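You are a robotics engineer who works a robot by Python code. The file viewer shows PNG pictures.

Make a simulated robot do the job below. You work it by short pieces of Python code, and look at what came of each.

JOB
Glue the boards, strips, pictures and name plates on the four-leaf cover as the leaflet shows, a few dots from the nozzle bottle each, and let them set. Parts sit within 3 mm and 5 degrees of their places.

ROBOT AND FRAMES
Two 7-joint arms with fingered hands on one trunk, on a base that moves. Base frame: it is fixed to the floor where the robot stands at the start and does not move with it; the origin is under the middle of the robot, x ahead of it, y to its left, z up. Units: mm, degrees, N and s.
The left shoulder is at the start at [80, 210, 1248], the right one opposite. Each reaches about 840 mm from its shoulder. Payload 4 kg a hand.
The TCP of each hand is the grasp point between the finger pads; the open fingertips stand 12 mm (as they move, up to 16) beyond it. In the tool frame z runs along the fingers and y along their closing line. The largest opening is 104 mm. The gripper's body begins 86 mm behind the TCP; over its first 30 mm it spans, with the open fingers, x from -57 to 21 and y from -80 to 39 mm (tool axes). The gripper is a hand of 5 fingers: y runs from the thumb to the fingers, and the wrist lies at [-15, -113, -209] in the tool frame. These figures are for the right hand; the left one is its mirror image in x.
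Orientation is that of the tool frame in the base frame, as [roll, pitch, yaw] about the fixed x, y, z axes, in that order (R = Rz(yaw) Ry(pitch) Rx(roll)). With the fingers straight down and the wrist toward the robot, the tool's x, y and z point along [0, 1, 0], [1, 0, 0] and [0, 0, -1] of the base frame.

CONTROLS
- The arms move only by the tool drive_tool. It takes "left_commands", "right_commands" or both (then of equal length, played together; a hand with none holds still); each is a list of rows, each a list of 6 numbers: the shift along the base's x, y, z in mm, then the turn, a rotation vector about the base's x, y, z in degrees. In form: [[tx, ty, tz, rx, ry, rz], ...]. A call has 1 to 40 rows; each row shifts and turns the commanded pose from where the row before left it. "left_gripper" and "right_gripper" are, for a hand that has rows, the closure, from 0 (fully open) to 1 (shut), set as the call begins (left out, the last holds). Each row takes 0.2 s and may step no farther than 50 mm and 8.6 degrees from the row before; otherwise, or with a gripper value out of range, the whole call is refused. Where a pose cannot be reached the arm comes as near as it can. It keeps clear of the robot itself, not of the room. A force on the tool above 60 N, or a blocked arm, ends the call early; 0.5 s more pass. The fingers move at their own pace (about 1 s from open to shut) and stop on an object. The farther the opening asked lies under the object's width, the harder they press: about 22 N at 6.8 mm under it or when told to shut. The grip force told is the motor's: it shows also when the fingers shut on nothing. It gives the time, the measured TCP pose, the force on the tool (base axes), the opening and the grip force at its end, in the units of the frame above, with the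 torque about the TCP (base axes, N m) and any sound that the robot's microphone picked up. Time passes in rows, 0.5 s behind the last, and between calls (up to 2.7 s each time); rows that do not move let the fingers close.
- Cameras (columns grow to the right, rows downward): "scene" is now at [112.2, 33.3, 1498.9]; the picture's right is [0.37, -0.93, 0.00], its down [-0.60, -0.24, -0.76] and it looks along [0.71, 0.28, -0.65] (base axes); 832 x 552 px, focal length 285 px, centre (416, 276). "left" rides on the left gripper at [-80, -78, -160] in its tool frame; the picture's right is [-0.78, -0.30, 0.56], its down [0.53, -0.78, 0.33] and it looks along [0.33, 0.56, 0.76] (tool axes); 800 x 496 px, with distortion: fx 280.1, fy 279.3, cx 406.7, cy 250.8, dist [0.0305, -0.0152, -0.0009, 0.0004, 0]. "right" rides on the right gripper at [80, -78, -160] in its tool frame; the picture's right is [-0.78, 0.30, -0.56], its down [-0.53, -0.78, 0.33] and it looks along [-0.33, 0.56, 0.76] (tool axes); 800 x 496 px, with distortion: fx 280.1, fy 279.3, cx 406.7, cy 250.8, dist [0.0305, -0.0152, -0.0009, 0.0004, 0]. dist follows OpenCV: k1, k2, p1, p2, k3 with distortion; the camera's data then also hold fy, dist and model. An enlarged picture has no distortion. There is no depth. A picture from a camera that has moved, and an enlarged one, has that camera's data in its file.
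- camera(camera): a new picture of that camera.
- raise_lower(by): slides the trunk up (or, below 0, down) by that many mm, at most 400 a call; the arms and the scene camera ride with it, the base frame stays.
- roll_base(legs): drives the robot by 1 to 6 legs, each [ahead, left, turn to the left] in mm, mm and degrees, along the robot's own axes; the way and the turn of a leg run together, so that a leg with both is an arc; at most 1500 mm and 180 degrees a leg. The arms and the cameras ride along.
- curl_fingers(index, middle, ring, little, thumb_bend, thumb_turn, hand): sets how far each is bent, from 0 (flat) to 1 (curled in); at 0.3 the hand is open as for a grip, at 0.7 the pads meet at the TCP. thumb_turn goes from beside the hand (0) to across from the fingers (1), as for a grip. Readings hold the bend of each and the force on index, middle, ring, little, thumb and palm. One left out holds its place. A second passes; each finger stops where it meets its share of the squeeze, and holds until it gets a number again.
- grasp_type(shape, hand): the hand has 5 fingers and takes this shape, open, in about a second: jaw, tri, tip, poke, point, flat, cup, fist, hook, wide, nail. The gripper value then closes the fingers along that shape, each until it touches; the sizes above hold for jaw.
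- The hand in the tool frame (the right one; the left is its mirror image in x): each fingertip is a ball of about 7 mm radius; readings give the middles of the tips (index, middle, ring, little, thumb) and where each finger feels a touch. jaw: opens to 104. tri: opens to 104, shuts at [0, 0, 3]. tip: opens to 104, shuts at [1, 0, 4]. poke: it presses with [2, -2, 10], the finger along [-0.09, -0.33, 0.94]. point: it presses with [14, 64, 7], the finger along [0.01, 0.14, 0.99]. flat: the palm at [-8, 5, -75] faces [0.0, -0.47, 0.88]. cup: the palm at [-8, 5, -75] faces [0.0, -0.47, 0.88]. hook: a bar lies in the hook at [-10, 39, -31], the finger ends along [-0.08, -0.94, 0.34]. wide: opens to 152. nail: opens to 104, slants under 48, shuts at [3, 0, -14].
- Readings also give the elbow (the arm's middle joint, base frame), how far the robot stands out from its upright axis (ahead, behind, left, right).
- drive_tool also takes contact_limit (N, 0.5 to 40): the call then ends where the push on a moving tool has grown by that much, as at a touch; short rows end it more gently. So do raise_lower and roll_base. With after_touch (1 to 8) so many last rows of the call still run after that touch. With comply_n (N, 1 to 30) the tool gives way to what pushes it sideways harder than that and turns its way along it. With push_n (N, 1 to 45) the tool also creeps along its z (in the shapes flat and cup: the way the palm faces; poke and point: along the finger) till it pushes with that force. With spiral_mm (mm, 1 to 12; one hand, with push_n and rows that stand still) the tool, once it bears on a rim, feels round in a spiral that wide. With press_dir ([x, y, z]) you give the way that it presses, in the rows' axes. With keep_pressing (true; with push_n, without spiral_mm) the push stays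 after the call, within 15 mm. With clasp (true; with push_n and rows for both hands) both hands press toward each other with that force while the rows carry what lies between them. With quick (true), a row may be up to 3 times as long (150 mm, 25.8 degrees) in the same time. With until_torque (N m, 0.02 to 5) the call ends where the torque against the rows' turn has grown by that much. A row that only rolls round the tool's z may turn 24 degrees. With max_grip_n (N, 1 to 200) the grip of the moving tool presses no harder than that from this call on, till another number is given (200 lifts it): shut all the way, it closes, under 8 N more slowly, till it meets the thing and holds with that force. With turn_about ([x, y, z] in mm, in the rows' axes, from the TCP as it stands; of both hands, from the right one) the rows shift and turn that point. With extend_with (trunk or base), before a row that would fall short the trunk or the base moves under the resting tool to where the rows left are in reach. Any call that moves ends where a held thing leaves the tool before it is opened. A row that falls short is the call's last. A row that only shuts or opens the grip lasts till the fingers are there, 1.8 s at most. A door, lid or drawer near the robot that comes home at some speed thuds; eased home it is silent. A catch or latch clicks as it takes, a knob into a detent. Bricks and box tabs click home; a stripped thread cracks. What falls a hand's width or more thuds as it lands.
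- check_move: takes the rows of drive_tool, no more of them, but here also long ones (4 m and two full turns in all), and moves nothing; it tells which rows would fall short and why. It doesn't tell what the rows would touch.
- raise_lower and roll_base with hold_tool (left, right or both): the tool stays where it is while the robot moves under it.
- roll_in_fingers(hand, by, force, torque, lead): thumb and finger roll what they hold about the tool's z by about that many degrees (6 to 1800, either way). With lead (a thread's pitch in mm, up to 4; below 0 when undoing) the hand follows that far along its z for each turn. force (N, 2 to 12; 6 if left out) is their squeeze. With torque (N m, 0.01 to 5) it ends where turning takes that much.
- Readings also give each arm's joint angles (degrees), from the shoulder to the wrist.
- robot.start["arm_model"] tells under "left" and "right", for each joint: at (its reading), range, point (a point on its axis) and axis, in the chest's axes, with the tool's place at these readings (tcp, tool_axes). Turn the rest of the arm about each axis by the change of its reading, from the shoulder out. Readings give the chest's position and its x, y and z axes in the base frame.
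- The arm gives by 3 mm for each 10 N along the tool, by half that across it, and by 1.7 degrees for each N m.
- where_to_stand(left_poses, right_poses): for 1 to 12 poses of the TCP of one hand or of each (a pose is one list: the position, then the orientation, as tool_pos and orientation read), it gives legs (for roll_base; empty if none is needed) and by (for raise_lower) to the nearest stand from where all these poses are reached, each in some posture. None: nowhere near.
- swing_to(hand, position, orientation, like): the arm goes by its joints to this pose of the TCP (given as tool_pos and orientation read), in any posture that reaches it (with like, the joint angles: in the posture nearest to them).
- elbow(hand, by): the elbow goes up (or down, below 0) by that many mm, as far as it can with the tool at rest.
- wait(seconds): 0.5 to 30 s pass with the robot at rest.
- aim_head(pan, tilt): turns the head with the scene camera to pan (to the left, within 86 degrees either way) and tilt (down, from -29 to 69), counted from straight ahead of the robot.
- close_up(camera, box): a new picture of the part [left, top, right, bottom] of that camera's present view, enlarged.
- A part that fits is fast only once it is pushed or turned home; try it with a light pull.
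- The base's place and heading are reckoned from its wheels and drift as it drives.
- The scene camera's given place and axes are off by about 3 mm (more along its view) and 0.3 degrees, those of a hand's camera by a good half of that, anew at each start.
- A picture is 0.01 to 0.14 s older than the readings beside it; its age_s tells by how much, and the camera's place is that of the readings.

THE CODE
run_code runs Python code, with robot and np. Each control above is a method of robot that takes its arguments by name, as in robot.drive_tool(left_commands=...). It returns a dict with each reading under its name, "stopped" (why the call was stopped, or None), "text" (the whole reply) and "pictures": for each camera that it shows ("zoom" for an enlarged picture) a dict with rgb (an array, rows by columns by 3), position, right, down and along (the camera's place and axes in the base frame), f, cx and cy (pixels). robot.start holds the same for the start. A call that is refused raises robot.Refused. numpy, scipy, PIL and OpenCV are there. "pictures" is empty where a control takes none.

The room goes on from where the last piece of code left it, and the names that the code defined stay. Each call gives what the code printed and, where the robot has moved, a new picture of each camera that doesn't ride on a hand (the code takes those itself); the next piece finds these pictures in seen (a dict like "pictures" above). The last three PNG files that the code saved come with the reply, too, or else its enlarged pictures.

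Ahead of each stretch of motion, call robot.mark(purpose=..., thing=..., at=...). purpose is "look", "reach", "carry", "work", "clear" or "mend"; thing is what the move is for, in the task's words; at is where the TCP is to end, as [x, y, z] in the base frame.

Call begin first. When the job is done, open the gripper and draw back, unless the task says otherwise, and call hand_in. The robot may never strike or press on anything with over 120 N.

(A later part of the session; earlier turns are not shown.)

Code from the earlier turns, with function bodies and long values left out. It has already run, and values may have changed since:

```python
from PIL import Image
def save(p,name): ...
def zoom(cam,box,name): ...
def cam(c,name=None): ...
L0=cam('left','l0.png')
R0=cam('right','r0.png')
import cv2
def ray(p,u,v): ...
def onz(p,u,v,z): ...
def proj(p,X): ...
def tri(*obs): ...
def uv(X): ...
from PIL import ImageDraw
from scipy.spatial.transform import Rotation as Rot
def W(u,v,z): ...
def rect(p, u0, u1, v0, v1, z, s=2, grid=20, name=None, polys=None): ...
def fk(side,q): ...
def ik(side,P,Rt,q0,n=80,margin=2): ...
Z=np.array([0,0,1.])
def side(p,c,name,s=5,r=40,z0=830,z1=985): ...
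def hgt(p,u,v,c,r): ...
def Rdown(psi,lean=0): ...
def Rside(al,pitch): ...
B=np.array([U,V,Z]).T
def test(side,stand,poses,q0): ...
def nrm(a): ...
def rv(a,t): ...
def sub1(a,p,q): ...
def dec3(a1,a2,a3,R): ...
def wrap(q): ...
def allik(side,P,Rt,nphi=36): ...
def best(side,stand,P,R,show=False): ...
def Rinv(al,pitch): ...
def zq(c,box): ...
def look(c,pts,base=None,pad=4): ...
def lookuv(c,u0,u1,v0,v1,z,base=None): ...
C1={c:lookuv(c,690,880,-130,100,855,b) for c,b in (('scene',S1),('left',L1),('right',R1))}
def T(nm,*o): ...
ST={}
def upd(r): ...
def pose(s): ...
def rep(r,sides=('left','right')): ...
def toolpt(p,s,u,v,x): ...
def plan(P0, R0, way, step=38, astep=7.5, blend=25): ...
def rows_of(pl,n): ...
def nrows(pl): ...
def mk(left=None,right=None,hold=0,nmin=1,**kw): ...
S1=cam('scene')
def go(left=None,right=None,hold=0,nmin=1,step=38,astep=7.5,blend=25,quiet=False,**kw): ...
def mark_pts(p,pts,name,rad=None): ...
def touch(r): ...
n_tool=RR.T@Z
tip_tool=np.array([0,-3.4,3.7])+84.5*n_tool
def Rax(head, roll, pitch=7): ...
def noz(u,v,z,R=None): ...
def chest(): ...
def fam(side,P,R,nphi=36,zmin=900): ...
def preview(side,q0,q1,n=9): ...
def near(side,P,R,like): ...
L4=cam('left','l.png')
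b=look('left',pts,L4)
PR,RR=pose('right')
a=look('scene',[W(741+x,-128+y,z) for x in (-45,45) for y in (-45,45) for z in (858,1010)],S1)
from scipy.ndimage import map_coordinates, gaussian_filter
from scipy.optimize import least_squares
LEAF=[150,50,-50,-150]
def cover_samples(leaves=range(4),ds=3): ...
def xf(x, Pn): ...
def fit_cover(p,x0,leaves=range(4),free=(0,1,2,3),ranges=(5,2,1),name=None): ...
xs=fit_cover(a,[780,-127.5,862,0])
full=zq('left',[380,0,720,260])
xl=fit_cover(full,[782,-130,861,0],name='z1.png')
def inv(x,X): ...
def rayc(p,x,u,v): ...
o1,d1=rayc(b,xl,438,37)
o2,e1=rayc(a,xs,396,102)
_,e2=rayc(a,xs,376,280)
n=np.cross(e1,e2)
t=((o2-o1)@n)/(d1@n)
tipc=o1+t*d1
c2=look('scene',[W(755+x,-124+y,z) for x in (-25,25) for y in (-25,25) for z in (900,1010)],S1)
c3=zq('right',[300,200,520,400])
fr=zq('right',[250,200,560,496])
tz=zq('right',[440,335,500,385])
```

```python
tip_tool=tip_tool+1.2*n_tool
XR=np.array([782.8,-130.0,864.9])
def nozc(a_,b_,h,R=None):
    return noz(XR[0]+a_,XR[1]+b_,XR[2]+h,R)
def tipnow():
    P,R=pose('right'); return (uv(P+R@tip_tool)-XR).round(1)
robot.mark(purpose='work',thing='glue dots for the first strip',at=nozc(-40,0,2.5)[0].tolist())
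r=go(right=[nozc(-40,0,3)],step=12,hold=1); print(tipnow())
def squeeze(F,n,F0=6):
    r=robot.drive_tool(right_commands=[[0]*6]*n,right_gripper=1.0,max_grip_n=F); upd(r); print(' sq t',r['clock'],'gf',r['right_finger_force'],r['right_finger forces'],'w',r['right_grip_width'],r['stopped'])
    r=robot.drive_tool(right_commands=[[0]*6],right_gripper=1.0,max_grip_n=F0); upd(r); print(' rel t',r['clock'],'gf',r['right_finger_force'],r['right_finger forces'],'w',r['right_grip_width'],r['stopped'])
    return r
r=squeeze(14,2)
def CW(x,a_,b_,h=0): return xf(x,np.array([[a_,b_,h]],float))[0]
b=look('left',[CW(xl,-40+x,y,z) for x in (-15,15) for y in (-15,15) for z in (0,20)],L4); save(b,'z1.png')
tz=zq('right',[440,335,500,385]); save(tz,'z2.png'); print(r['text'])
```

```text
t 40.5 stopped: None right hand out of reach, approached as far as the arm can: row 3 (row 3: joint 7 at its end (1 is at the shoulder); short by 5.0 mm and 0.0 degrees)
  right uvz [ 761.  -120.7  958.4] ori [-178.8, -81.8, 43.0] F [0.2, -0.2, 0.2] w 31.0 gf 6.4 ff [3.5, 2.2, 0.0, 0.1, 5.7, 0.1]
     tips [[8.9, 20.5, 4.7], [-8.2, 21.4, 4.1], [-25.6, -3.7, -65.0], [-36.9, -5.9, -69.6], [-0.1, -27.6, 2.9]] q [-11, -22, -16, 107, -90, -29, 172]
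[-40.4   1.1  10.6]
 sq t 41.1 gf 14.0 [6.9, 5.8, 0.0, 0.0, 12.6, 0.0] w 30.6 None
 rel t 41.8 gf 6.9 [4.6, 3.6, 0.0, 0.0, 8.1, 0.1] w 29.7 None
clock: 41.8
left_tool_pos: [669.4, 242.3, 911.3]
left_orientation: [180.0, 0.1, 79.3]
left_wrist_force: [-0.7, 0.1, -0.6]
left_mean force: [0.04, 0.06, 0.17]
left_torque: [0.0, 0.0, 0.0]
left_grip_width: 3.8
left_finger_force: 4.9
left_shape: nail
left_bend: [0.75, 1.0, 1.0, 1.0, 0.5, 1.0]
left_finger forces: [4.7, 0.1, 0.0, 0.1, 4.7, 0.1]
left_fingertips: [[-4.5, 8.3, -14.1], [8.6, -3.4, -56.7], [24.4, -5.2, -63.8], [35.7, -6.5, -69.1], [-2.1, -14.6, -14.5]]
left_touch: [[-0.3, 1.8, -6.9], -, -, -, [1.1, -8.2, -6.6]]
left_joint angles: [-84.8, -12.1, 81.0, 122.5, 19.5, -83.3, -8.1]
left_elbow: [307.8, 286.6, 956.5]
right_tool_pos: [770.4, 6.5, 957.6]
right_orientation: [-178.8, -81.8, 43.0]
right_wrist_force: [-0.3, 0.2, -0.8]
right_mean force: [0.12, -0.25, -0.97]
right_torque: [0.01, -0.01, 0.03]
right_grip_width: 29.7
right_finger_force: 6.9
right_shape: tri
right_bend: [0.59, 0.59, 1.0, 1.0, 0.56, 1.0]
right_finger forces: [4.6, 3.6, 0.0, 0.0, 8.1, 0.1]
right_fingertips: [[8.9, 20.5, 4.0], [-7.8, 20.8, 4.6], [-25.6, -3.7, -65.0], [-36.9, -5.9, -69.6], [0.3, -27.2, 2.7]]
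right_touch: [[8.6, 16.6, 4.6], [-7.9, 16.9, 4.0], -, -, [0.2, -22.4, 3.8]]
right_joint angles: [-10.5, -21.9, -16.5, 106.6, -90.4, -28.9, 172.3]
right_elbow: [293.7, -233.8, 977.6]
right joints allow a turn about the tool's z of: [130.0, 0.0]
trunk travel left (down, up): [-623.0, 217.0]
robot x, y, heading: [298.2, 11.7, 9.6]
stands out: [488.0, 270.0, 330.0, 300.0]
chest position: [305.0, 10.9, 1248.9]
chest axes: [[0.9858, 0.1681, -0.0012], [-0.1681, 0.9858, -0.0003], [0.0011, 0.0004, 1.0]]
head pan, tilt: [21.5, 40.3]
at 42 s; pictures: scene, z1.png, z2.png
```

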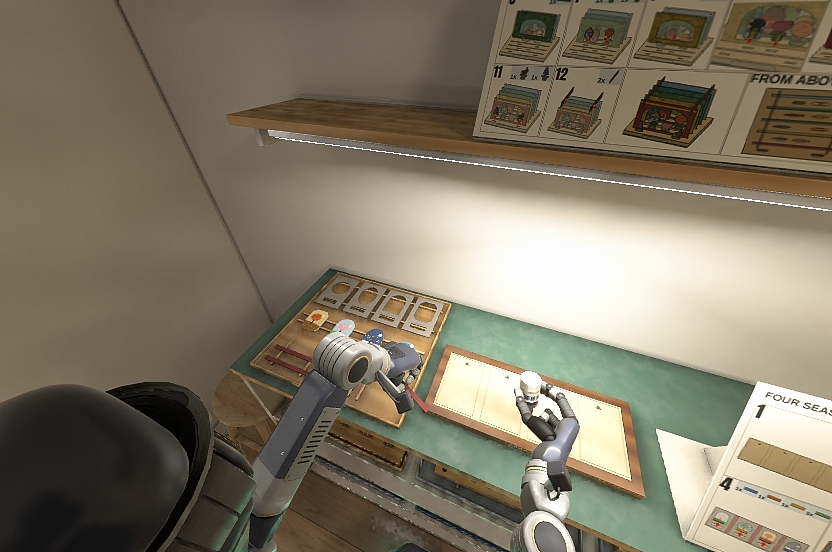

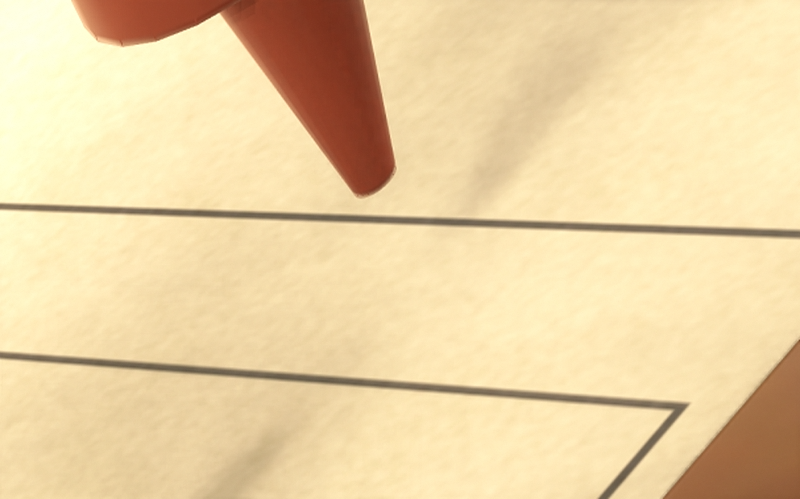

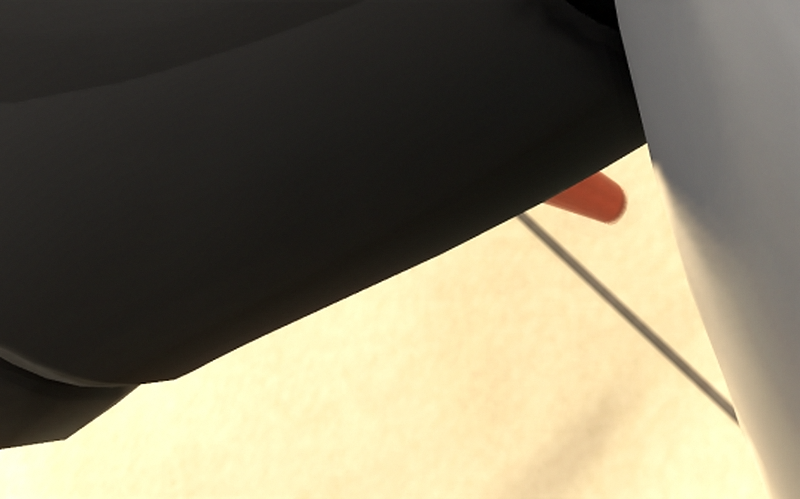

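```python
def Rgl(b_,pitch=13):
    return Rside(np.interp(b_,[-190,0,190],[42,60,72]),pitch)
def nz(a_,b_,h): return nozc(a_,b_,h,Rgl(b_))
for tgt in [[(40,0)],[(40,0),(55,185),(-55,185),(-55,115)],[(40,0),(55,-185),(-55,-185),(-55,-115)]]:
    way=[nozc(-40,0,14,Rside(45,15)),nz(-40,0,3)]+[nz(a_,b_,4) for a_,b_ in tgt]
    c=mk(right=way,step=25,blend=5); print(len(c['right_commands']),robot.check_move(**c)['text'].split('\n')[0])
for a_,b_ in [(55,-185),(-55,-185),(55,185)]:
    P,R=nz(a_,b_,3); print(a_,b_,'wrist',uv(P+R@[-15,-113,-209]),'cam',uv(P+R@[80,-78,-160]),'little',uv(P+R@[-58,20,-25]),'tilt',np.degrees(np.arccos(-(R@n_tool)[2])).round(0))
```

```text
9 every row is in reach
23 right hand would fall short: row 10 (row 10: joint 1 at its end (1 is at the shoulder); short by 6.0 mm and 0.0 degrees; another posture of the arm reaches the last pose; with extend_with the robot looks for a place from which the rows are in reach)
23 every row is in reach
55 -185 wrist [ 631.  -356.   981.2] cam [ 705.7 -335.2 1062.8] little [ 846.  -339.6  898. ] tilt 21.0
-55 -185 wrist [ 521.  -356.   981.2] cam [ 595.7 -335.2 1062.8] little [ 736.  -339.6  898. ] tilt 21.0
55 185 wrist [677.4 -81.7 981.2] cam [ 732.3  -27.1 1062.8] little [856.9  37.5 898. ] tilt 21.0
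at 42 s; pictures: scene
```

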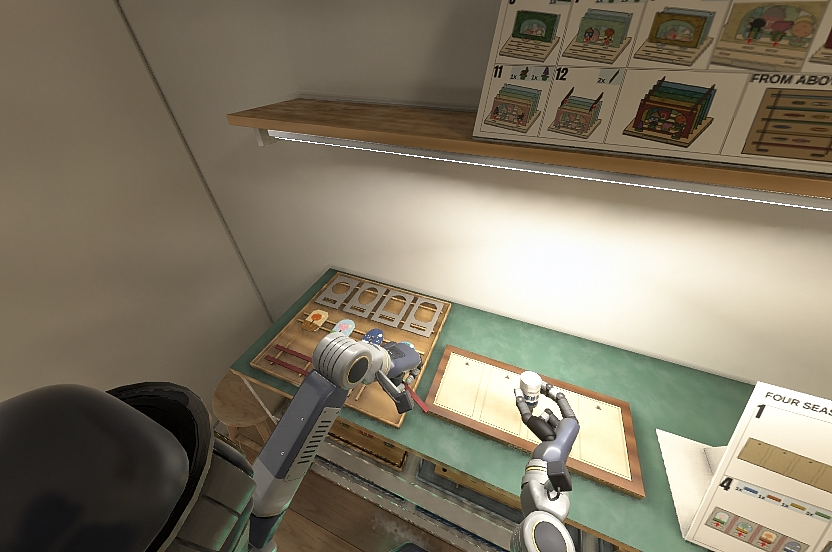

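```python
robot.mark(purpose='mend',thing='nozzle bottle, wrist off its joint end, tip down to the middle gap',at=nz(-40,0,2.5)[0].tolist())
r=go(right=[nozc(-40,0,14,Rside(45,15)),nz(-40,0,11)],step=25,blend=8,hold=1); print(tipnow())
fr=zq('right',[250,200,560,496]); xr2=fit_cover(fr,np.r_[XR,0],name='z1.png')
b=look('left',[CW(xl,-40+x,y,z) for x in (-15,15) for y in (-15,15) for z in (0,20)],L4); save(b,'z2.png')
```

```text
t 43.4 stopped: None 
  right uvz [ 757.6 -109.6  957.5] ori [179.4, -77.0, 70.3] F [0.3, 0.3, -0.1] w 31.2 gf 6.0 ff [4.1, 2.7, 0.1, 0.1, 6.8, 0.0]
     tips [[7.7, 21.2, 4.3], [-8.7, 21.1, 4.7], [-25.6, -3.7, -65.0], [-36.9, -5.9, -69.6], [0.6, -28.2, 3.1]] q [-56, -27, 33, 110, -15, -8, 111]
[-41.5  -1.2  11.6]
cover fit [ 7.8283e+02 -1.3032e+02  8.6331e+02  6.0000e-02] n 155 inl 155 med 0.05
at 43 s; pictures: scene, z1.png, z2.png
```

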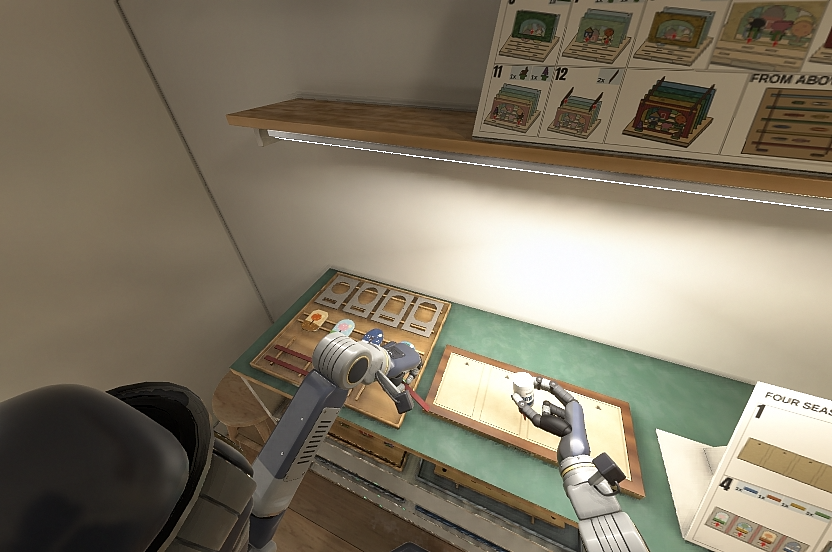

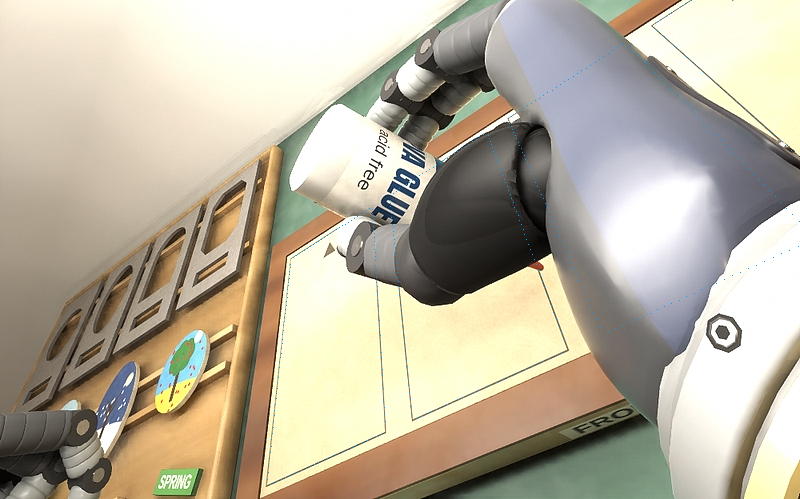

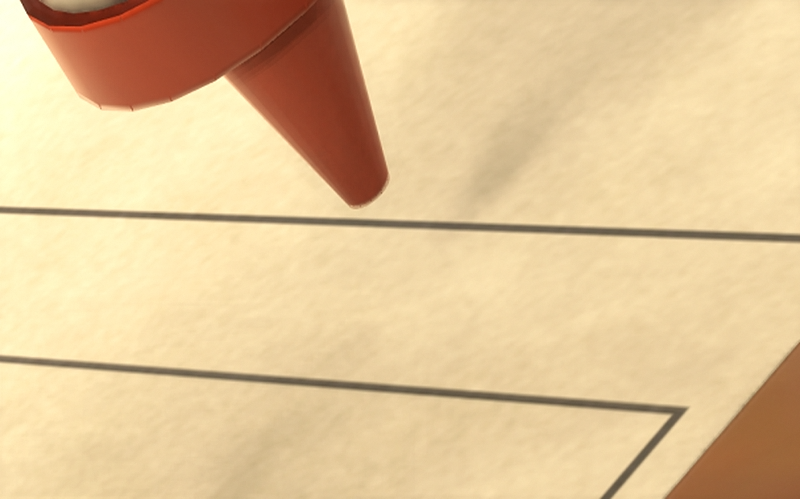

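```python
def tip_px(p):
    im=np.asarray(p['rgb']).astype(float); m=((im[...,0]>1.7*im[...,1])&(im[...,0]>90)&(im[...,0]>2*im[...,2])).astype(np.uint8)
    n,lab,stt,cen=cv2.connectedComponentsWithStats(m)
    P,R=pose('right'); q=proj(p,[P+R@tip_tool,P+R@(tip_tool-10*n_tool)]); d=nrm(q[0]-q[1]); 
    k=min([i for i in range(1,n) if stt[i,4]>150],key=lambda i:np.linalg.norm(np.argwhere(lab==i)[:,::-1]-q[0],axis=1).min())
    xy=np.argwhere(lab==k)[:,::-1]+.5; s=xy@d; mm=p['f']/((P+R@tip_tool-p['position'])@p['along'])
    sel=xy[s>s.max()-2.2*mm]; c=sel.mean(0); return c+d*(s.max()-1.2*mm-c@d)
def tric(*obs):
    A=np.zeros((3,3)); bb=np.zeros(3); rs=[]
    for p,x,px in obs:
        o,d=rayc(p,x,*px); M=np.eye(3)-np.outer(d,d); A+=M; bb+=M@o; rs.append((o,M))
    X=np.linalg.solve(A,bb); return X,[round(float(np.linalg.norm(M@(X-o))),1) for o,M in rs]
tz=zq('right',[440,335,500,385]); full=zq('left',[380,0,720,260]); xl=fit_cover(full,xl)
pr=tip_px(tz); pl=tip_px(b); print(pr,pl)
X,e=tric((tz,xr2,pr),(b,xl,(367,194))); print(X.round(1),e)
PR,RR=pose('right'); new=RR.T@(CW(xr2,*X)-PR); print(tip_tool,new)
```

```text
cover fit [ 7.8104e+02 -1.3043e+02  8.6337e+02  9.0000e-02] n 299 inl 299 med 0.08
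[581.46716103 227.08816279] [365.42638869 186.42956284]
[-39.9   2.4  13. ] [0.2, 0.2]
[-84.90708993  -3.64357761  -7.92827373] [-84.3235909   -3.80970825  -4.39433091]
at 43 s; pictures: 120_zoom.png, 121_zoom.png
```

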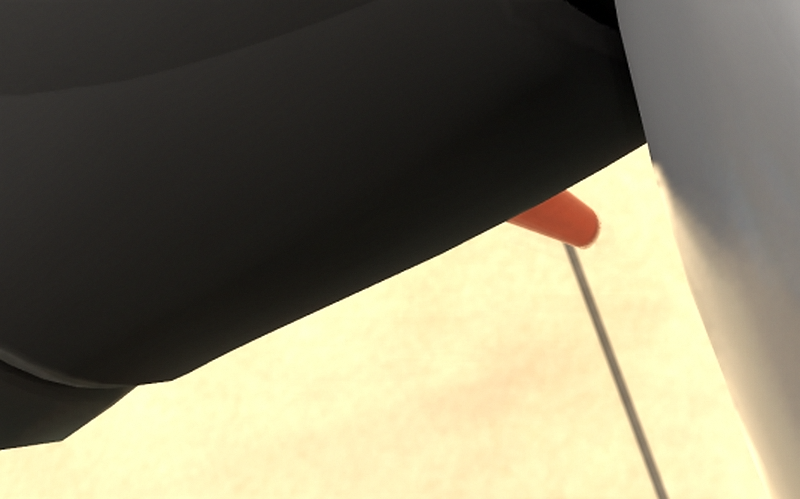

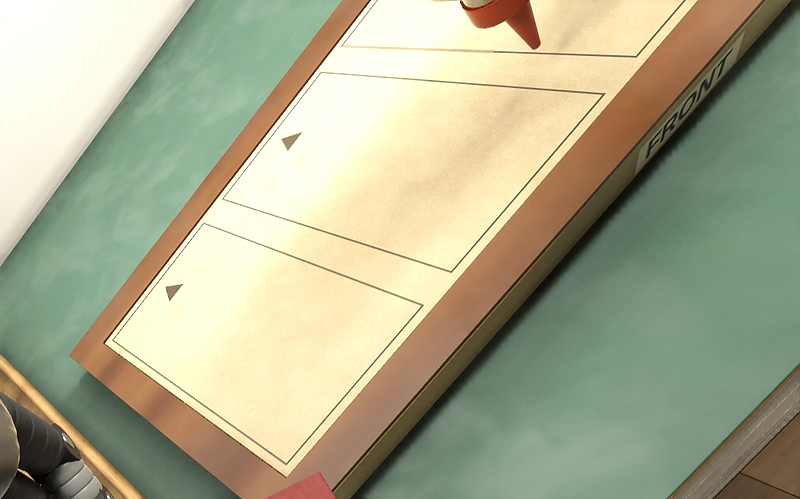

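```python
tip_tool=new; XR=xr2[:3].copy()
robot.mark(purpose='work',thing='glue dots for the first strip',at=nz(-40,0,2)[0].tolist())
r=go(right=[nz(-40,0,2.2)],step=8,hold=1); print(tipnow())
b0=look('left',[CW(xl,-40+x,y,z) for x in (-15,15) for y in (-15,15) for z in (0,20)],L4); save(b0,'z0.png')
r=squeeze(20,3)
b=look('left',[CW(xl,-40+x,y,z) for x in (-15,15) for y in (-15,15) for z in (0,20)],L4); save(b,'z1.png')
tz=zq('right',[440,335,500,385]); save(tz,'z2.png'); print([l for l in r['text'].split('\n') if 'sound' in l or 'mean' in l])
```

```text
t 44.6 stopped: None 
  right uvz [ 759.4 -112.3  947. ] ori [179.8, -77.0, 69.2] F [-0.5, 0.3, -0.3] w 31.4 gf 5.3 ff [3.4, 2.9, 0.0, 0.0, 6.3, 0.0]
     tips [[8.6, 19.8, 4.2], [-8.6, 21.0, 4.2], [-25.6, -3.7, -65.0], [-36.9, -5.9, -69.6], [0.2, -28.8, 3.8]] q [-53, -26, 30, 108, -16, -6, 111]
[-38.3  -0.2   2.5]
 sq t 45.4 gf 20.0 [9.8, 9.4, 0.1, 0.1, 18.8, 0.0] w 28.3 None
 rel t 46.1 gf 7.7 [5.2, 5.1, 0.0, 0.0, 10.2, 0.0] w 28.9 None
['left_mean force: [0.17, -0.28, 0.07]', 'right_mean force: [-0.29, 0.06, -0.72]']
at 46 s; pictures: scene, z0.png, z1.png, z2.png
```

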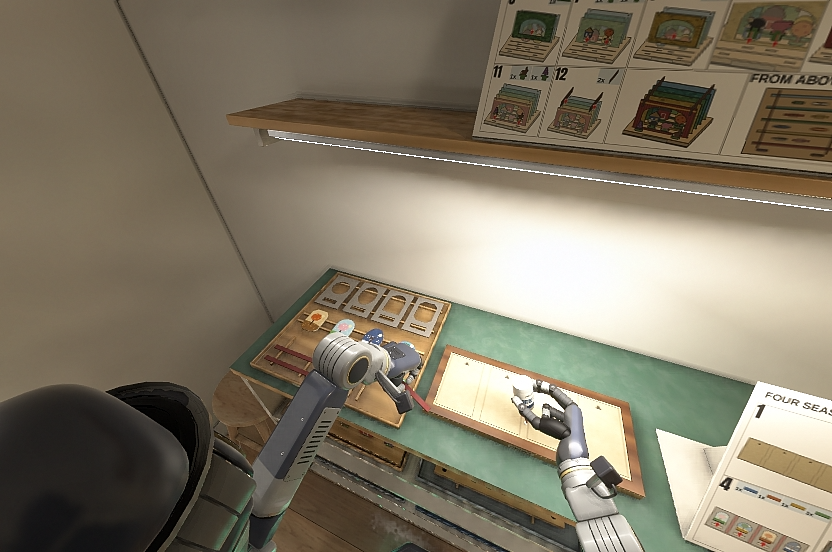

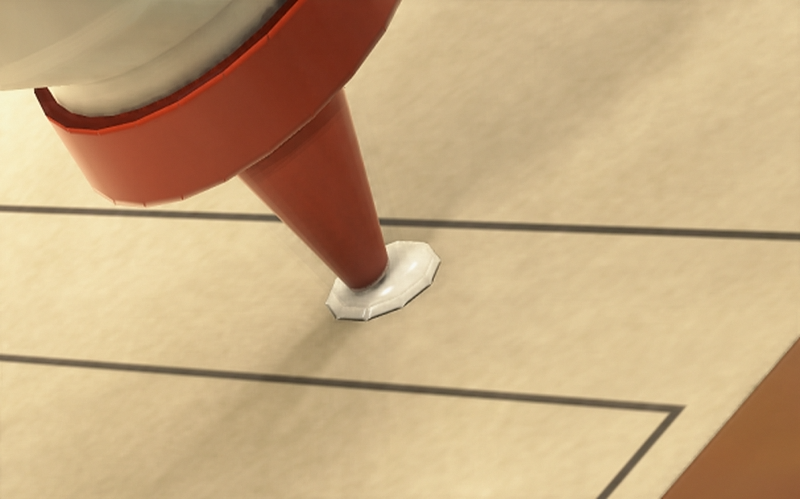

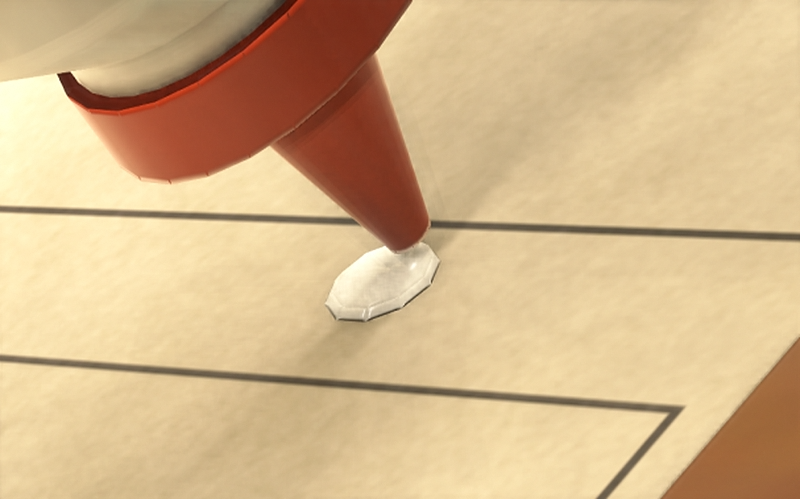

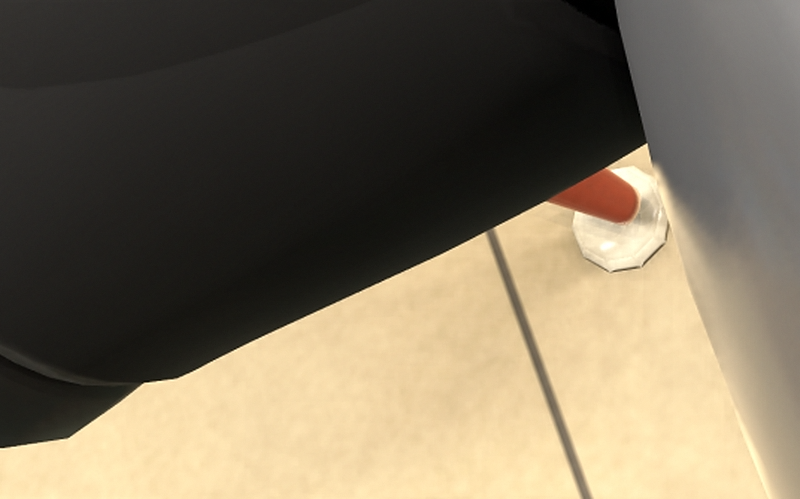

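```python
def onc(p,x,px,h=0):
    o,d=rayc(p,x,*px); return o+d*(h-o[2])/d[2]
fr=zq('right',[250,200,560,496]); xr2=fit_cover(fr,np.r_[XR,0])
print('dot',onc(b,xl,(383,281)).round(1),onc(tz,xr2,(620,219)).round(1))
X,e=tric((tz,xr2,tip_px(tz)),(b,xl,(409,236))); print(X.round(1),e)
PR,RR=pose('right'); new=RR.T@(CW(xr2,*X)-PR); print(tip_tool,new)
tip_tool=new; XR=xr2[:3].copy()
def dab(a_,b_,h=2.2,up=13,R=None,base=0):
    t=tipnow(); R=Rgl(b_) if R is None else R; Rn=pose('right')[1]
    way=([nozc(t[0],t[1],up,Rn)] if t[2]<up-3 else [])+[nozc(a_,b_,up,R),nozc(a_,b_,h,R)]
    r=go(right=way,step=22,blend=6,hold=1,quiet=True); print('dab',a_,b_,'->',tipnow(),'t',r['clock'],'F',r['right_wrist_force'],[l for l in r['text'].split('\n') if 'short' in l])
    return r
robot.mark(purpose='work',thing='glue dots for the first strip',at=nz(20,0,2)[0].tolist())
r=dab(20,0)
b=look('left',[CW(xl,x,y,z) for x in (-55,60) for y in (-12,12) for z in (0,15)],L4); save(b,'z1.png')
tz=zq('right',[440,335,500,385]); save(tz,'z2.png')
```

```text
cover fit [ 7.8375e+02 -1.2894e+02  8.6363e+02 -1.0000e-02] n 156 inl 153 med 0.06
dot [-39.8   0.3   0. ] [-38.8  -2.1   0. ]
[-39.2  -3.2   1.4] [0.5, 0.5]
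[-84.3235909   -3.80970825  -4.39433091] [-85.51064543  -2.89347374  -5.58301696]
dab 20 0 -> [19.8  0.8  0.9] t 47.6 F [0.0, 0.1, -0.6] []
at 48 s; pictures: scene, z1.png, z2.png
```

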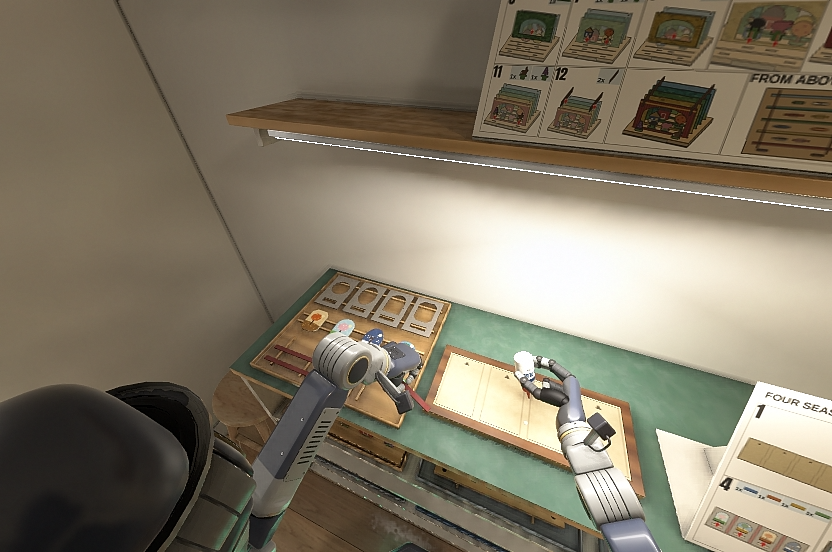

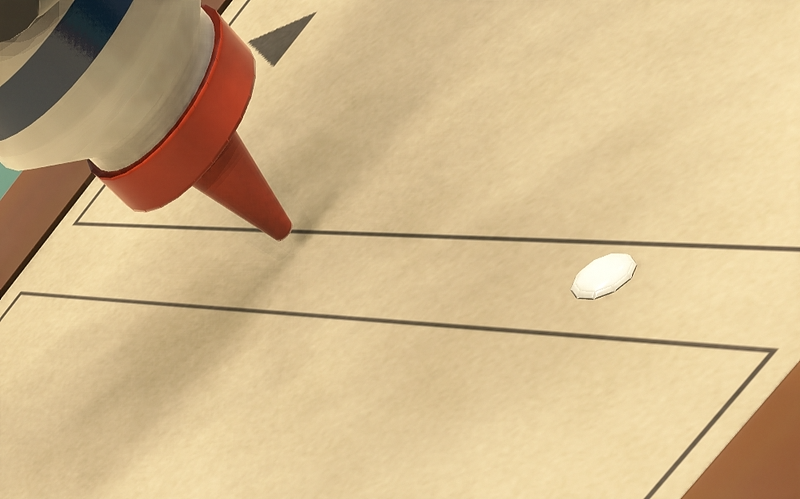

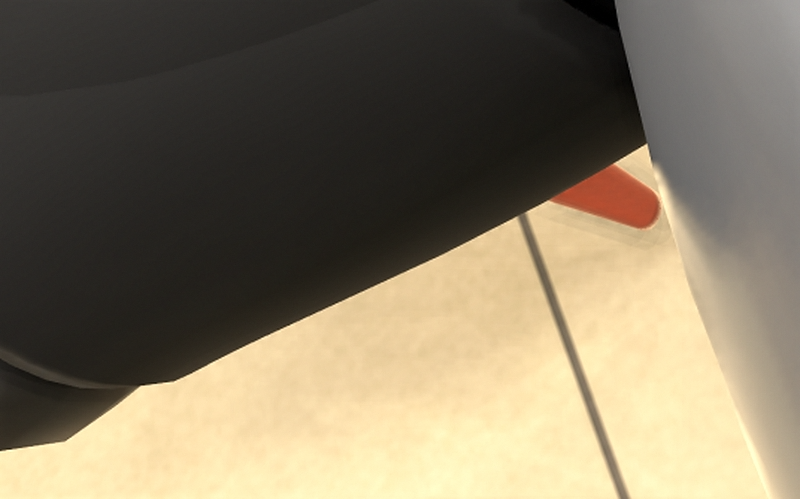

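```python
def tipcal(show=True):
    fr=zq('right',[250,200,560,496]); xr2=fit_cover(fr,np.r_[XR,0]); tz=zq('right',[440,335,500,385])
    full=zq('left',[380,0,720,260]); x_l=fit_cover(full,xl)
    t=tipnow(); b=look('left',[CW(xl,t[0]+x,t[1]+y,t[2]+z) for x in (-15,15) for y in (-15,15) for z in (-5,15)],full if False else L4)
    X,e=tric((tz,xr2,tip_px(tz)),(b,x_l,tip_px(b))); print('tip',X.round(1),e,'model',t)
    if show: mark_pts(b,[CW(x_l,*X),CW(x_l,X[0],X[1],0)],'z1.png'); mark_pts(tz,[CW(xr2,*X),CW(xr2,X[0],X[1],0)],'z2.png')
    return X,xr2,tz
X,xr2,tz=tipcal()
print(onc(b0,xl,(367,277),0),onc(b0,xl,(367,277),1),onc(b0,xl,(367,277),2))
PR,RR=pose('right'); print(RR.T@(tz['position']-PR))
```

```text
cover fit [ 7.8299e+02 -1.3074e+02  8.6376e+02  1.0000e-02] n 158 inl 158 med 0.08
cover fit [ 7.8113e+02 -1.2933e+02  8.6158e+02  1.4000e-01] n 340 inl 340 med 0.07
tip [16.9 -2.7  5.4] [0.1, 0.1] model [19.8  0.8  0.9]
[-3.81461467e+01 -2.63402010e-02  0.00000000e+00] [-38.83554609   0.99893407   1.        ] [-39.52494553   2.02420835   2.        ]
[  79.77655808  -78.83758544 -162.04356174]
at 48 s; pictures: z1.png, z2.png
```

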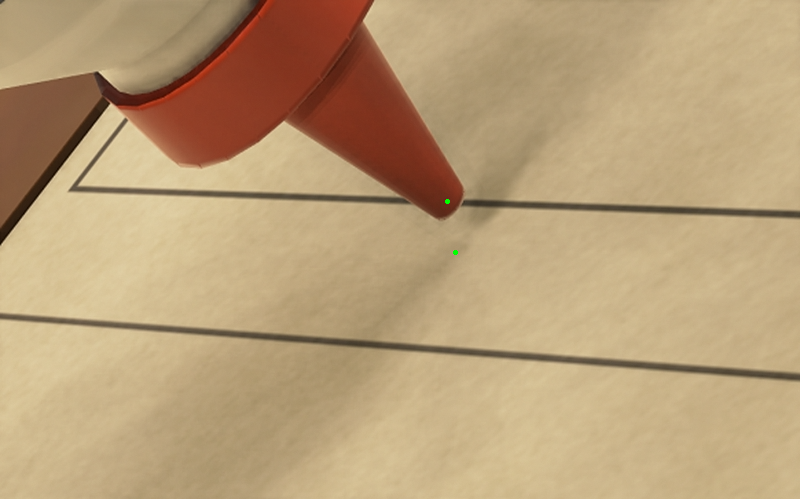

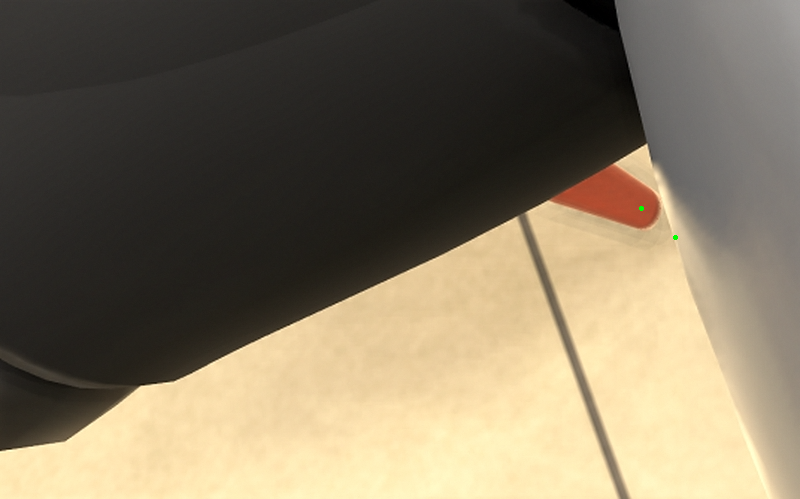

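```python
r=robot.close_up(camera='right',box=[440,335,500,385]); print(r.keys()); print(r['text'])
p=r['pictures']['zoom']; Rc=np.array([p['right'],p['down'],p['along']]).T
print(RR.T@Rc, uv(p['position']), uv(tz['position']))
```

```text
dict_keys(['stopped', 'text', '10.02 times; it has an f, cx and cy of its own', 'pictures'])
10.02 times; it has an f, cx and cy of its own
[[-0.77461004 -0.53790839 -0.33241698]
 [ 0.29900508 -0.77497232  0.5568367 ]
 [-0.55715563  0.33194757  0.76105965]] [ 681.  -191.1 1060.9] [ 681.  -191.1 1060.9]
at 48 s; pictures: 138_zoom.png
```

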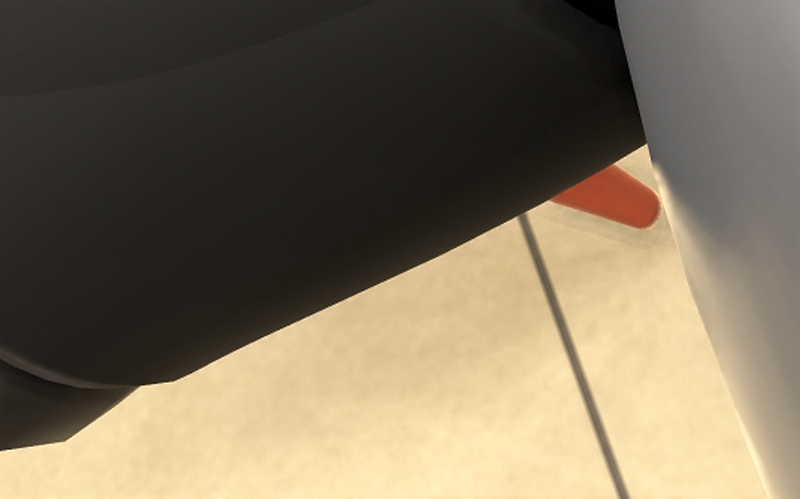

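```python
def rel(side,d,n=2,hold=1,**kw):
    d=B@np.array(d,float); r=robot.drive_tool(**{side+'_commands':[list(d/n)+[0,0,0]]*n+[[0]*6]*hold},**kw); upd(r); return r
tip_cam=None
r=rel('right',[1.5,2.7,-2.7],n=1,hold=2); print(r['clock'],r['right_wrist_force'])
X,xr2,tz=tipcal()
```

```text
48.4 [0.1, -0.1, -1.4]
cover fit [ 7.8364e+02 -1.2931e+02  8.6546e+02  2.0000e-02] n 145 inl 140 med 0.1
cover fit [ 7.8105e+02 -1.2929e+02  8.6159e+02  1.3000e-01] n 327 inl 327 med 0.07
tip [18.8  0.6  2.8] [0.1, 0.1] model [20.5  3.8 -1. ]
at 48 s; pictures: scene, z1.png, z2.png
```

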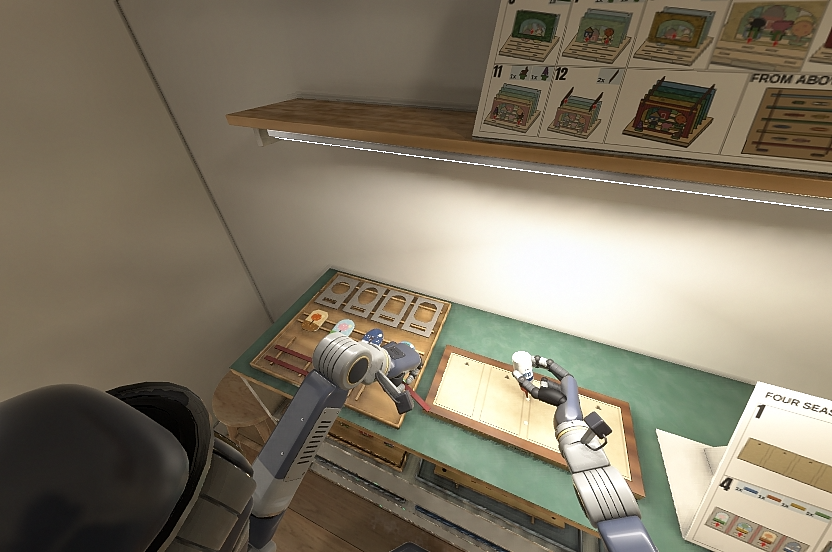

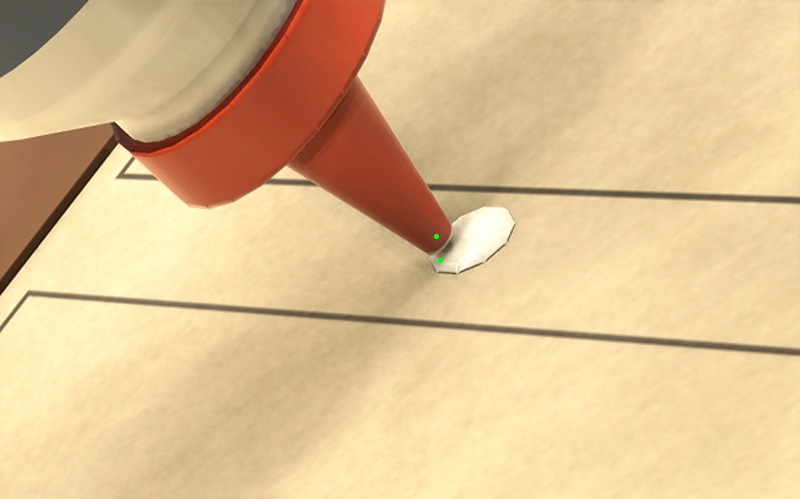

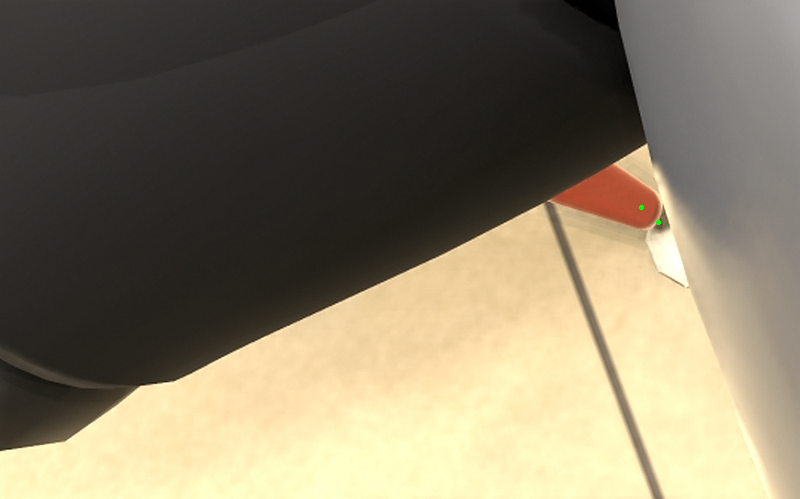

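```python
def Rcam(p): return np.array([p['right'],p['down'],p['along']]).T
CAMR={'right':Rot.from_matrix(np.array([[-0.776,0.300,-0.556],[-0.535,-0.777,0.332],[-0.333,0.555,0.762]]).T).as_matrix()}
CAMR['left']=Rot.from_matrix((np.array(R0['right']) is None) or (Rot.from_euler('xyz',robot.start['left_orientation'],degrees=True).as_matrix().T@Rcam(L0))).as_matrix()
CAMR['right']=Rot.from_matrix(Rot.from_euler('xyz',robot.start['right_orientation'],degrees=True).as_matrix().T@Rcam(R0)).as_matrix()
CAMP={'right':np.array([80,-78,-160.]),'left':np.array([-80,-78,-160.])}
def toolfrom(p,s):
    R=Rcam(p)@CAMR[s].T; return np.array(p['position'])-R@CAMP[s],R
Pc,Rc=toolfrom(tz,'right'); print('tip in tool',Rc.T@(CW(xr2,*X)-Pc),'tcp from cam',uv(Pc),'reading',uv(pose('right')[0]))
tip_tool=Rc.T@(CW(xr2,*X)-Pc); TIPX=tip_tool[0]
def sense_tip(fit=True):
    # true place of the nozzle tip in cover coordinates, from the right camera alone
    global tip_tool,XR
    fr=zq('right',[250,200,560,496]); x=fit_cover(fr,np.r_[XR,0]); tz=zq('right',[440,335,500,385])
    Pc,Rc=toolfrom(tz,'right'); o,d=ray(tz,*tip_px(tz)); o=Rc.T@(o-Pc); d=Rc.T@d; tip_tool=o+d*(TIPX-o[0])/d[0]
    t=inv(x,Pc+Rc@tip_tool); P,R=pose('right'); XR=B.T@(P+R@tip_tool)-t
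    print('tip',t.round(1),'tool',tip_tool.round(1),'XR',XR.round(1)); return t
sense_tip()
def dab(a_,b_,h=3.5,up=15,R=None,dwell=3):
    t=tipnow(); R=Rgl(b_) if R is None else R; Rn=pose('right')[1]
    way=([nozc(t[0],t[1],up,Rn)] if t[2]<up-4 else [])+([nozc(a_,b_,up,R)] if np.hypot(t[0]-a_,t[1]-b_)>6 else [])+[nozc(a_,b_,h,R)]
    r=go(right=way,step=22,blend=6,hold=dwell,quiet=True); print('dab',a_,b_,'->',tipnow(),'t',r['clock'],'F',r['right_wrist_force'],[l for l in r['text'].split('\n') if 'short' in l])
    return r
r=dab(52,0); sense_tip()
b=look('left',[CW(xl,x,y,z) for x in (-55,65) for y in (-12,12) for z in (0,15)],L4); save(b,'z1.png')
```

```text
tip in tool [-81.8277101   -3.07877464 -10.26439438] tcp from cam [ 819.4 -105.6  945.6] reading [ 819.4 -105.4  944.7]
cover fit [ 7.8362e+02 -1.2932e+02  8.6549e+02  2.0000e-02] n 147 inl 142 med 0.09
tip [18.7  0.6  2.7] tool [-81.8  -3.2 -10.4] XR [ 783.5 -128.9  864.5]
dab 52 0 -> [52.3  0.3  3.5] t 49.9 F [0.7, 0.2, -1.1] []
cover fit [ 7.8832e+02 -1.2975e+02  8.6391e+02  1.8000e-01] n 114 inl 114 med 0.08
tip [45.8 -0.3  3.3] tool [-81.8  -3.2 -10.7] XR [ 789.8 -128.6  864.8]
at 50 s; pictures: scene, z1.png
```

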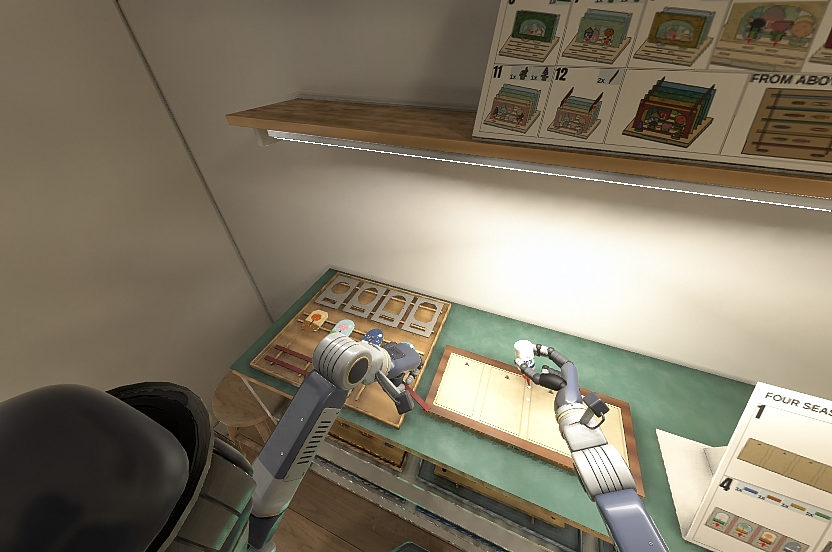

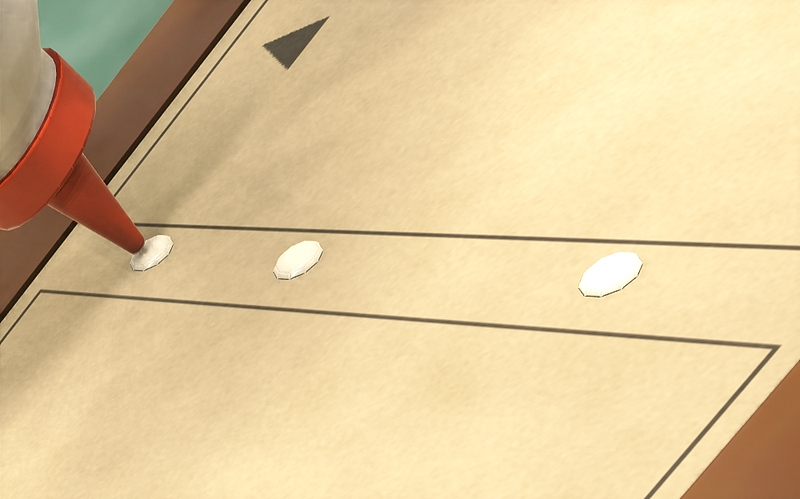

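```python
XR=np.array([783.3,-129.5,864.3])
def rect_g(p,O,E1,E2,r1,r2,s=6,grid=10,name=None,polys=None):
    # view of the plane O + a*E1 + b*E2 ; up=+a, left=+b
    h=int((r1[1]-r1[0])*s); w=int((r2[1]-r2[0])*s)
    aa=r1[1]-(np.arange(h)+.5)/s; bb=r2[1]-(np.arange(w)+.5)/s
    P=O+aa[:,None,None]*E1+bb[None,:,None]*E2
    q=proj(p,P.reshape(-1,3)).reshape(h,w,2).astype(np.float32)
    im=cv2.remap(np.asarray(p['rgb']).astype(np.uint8),q[...,0]-.5,q[...,1]-.5,cv2.INTER_CUBIC)
    if name:
        I=Image.fromarray(im.copy()); d=ImageDraw.Draw(I,'RGBA')
        if grid:
            for u in np.arange(np.ceil(r1[0]/grid)*grid,r1[1],grid):
                y=(r1[1]-u)*s; d.line([(0,y),(w,y)],fill=(0,255,255,50)); d.text((2,y),str(int(u)),fill=(255,0,255,255))
            for v in np.arange(np.ceil(r2[0]/grid)*grid,r2[1],grid):
                x=(r2[1]-v)*s; d.line([(x,0),(x,h)],fill=(0,255,255,50)); d.text((x,2),str(int(v)),fill=(255,0,255,255))
        for pl in polys or []:
            d.line([((r2[1]-b_)*s,(r1[1]-a_)*s) for a_,b_ in pl],fill=(0,255,0,220))
        I.save(name)
    return im
hp=zq('left',[360,215,540,345]); Pc,Rc=toolfrom(hp,'left')
rect_g(hp,Pc+Rc@[0,0,-8.3],Rc[:,1],Rc[:,0],(-25,20),(-85,40),9,5,'z1.png')
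sp=look('scene',[Pc+Rc@[x,y,-8] for x in (-80,80) for y in (-20,20)],S1); save(sp,'z2.png')
PARK=(W(640,-470,1005),Rax(-5,75,10))
t=tipnow()
wayR=[nozc(t[0],t[1],30,pose('right')[1]),(W(700,-300,1010),Rax(10,135,12)),PARK]
wayL=[(W(690,0,905),Rdown(-20)),(W(730,-95,900),Rdown(-40)),(W(781,-130,875),Rdown(-90))]
c=mk(left=wayL,right=wayR); print(len(c['left_commands']),robot.check_move(**c)['text'].split('\n')[0])
```

```text
17 every row is in reach
at 50 s; pictures: scene, z1.png, z2.png
```

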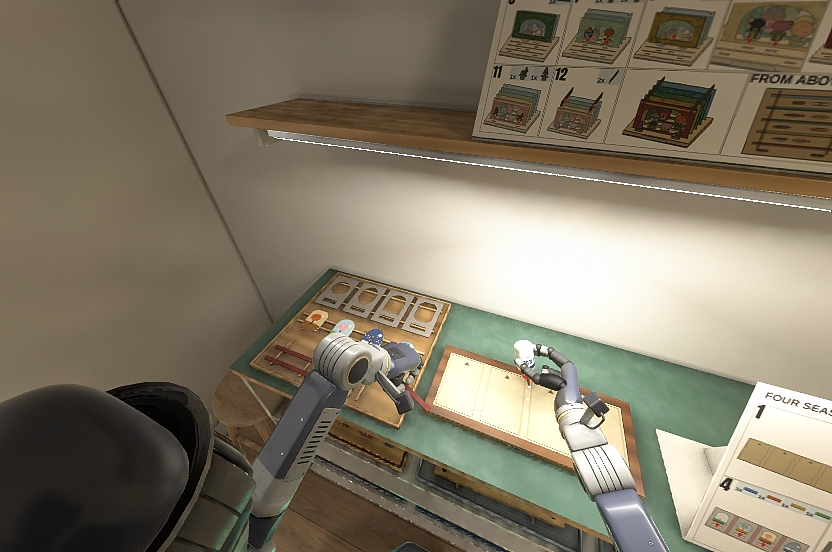

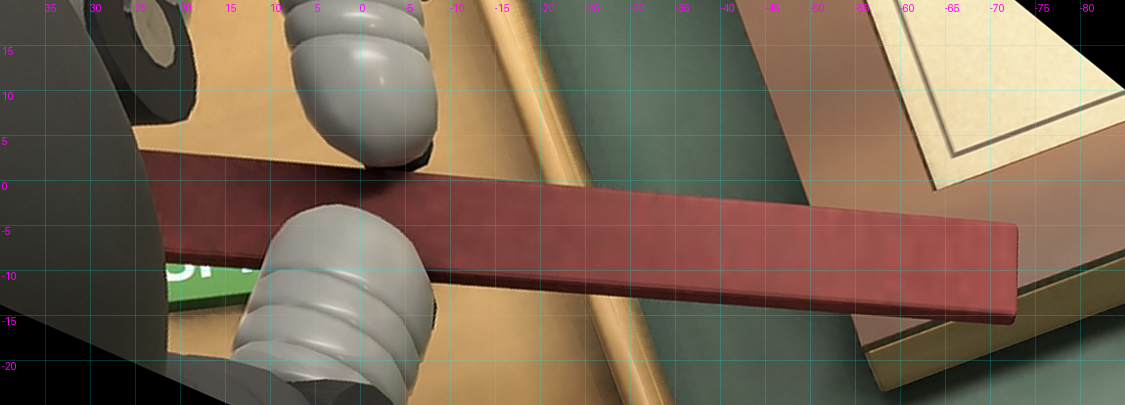

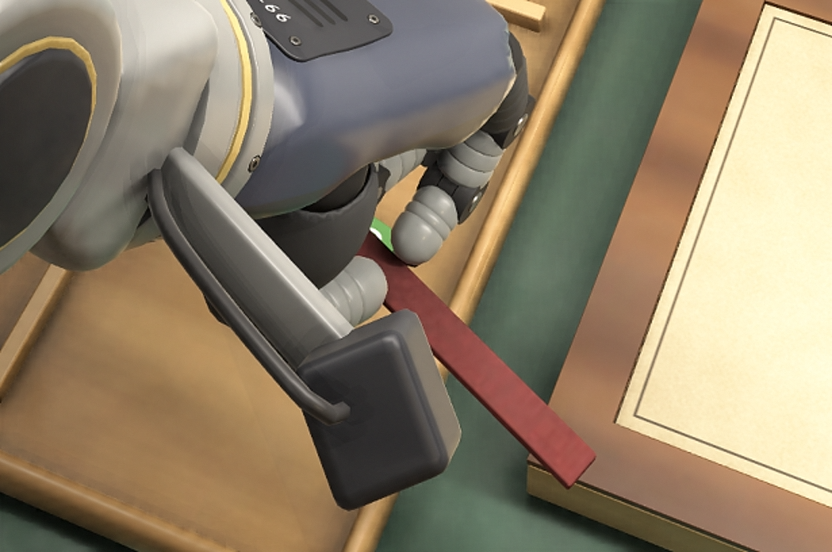

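```python
sc_=look('scene',[CW(xs,a_,b_) for a_ in (-90,80) for b_ in (260,0)],S1); xs=fit_cover(sc_,xs,ranges=(3,1.5,1))
full=zq('left',[380,0,720,260]); xl=fit_cover(full,xl,ranges=(3,1.5,1))
def tpx(x,y,z=-8.3): return proj(hp,Pc+Rc@[x,y,z])[0]
for (x,y),q in [((-73,-5),(596,457)),((-72.8,-14.9),(573,483))]:
    X,e=tric((hp,xl,tpx(x,y)),(sp,xs,q)); print(Rc.T@(CW(xl,*X)-Pc),e)
```

```text
cover fit [ 7.7962e+02 -1.2740e+02  8.6219e+02  2.0000e-02] n 347 inl 347 med 0.08
cover fit [ 7.8111e+02 -1.2928e+02  8.6164e+02  1.4000e-01] n 345 inl 345 med 0.07
[-72.59129289   0.1039094    2.78165346] [0.2, 0.2]
[-72.025666    -8.59944331   5.52593909] [0.5, 0.5]
at 50 s; pictures: 156_zoom.png, 157_zoom.png
```

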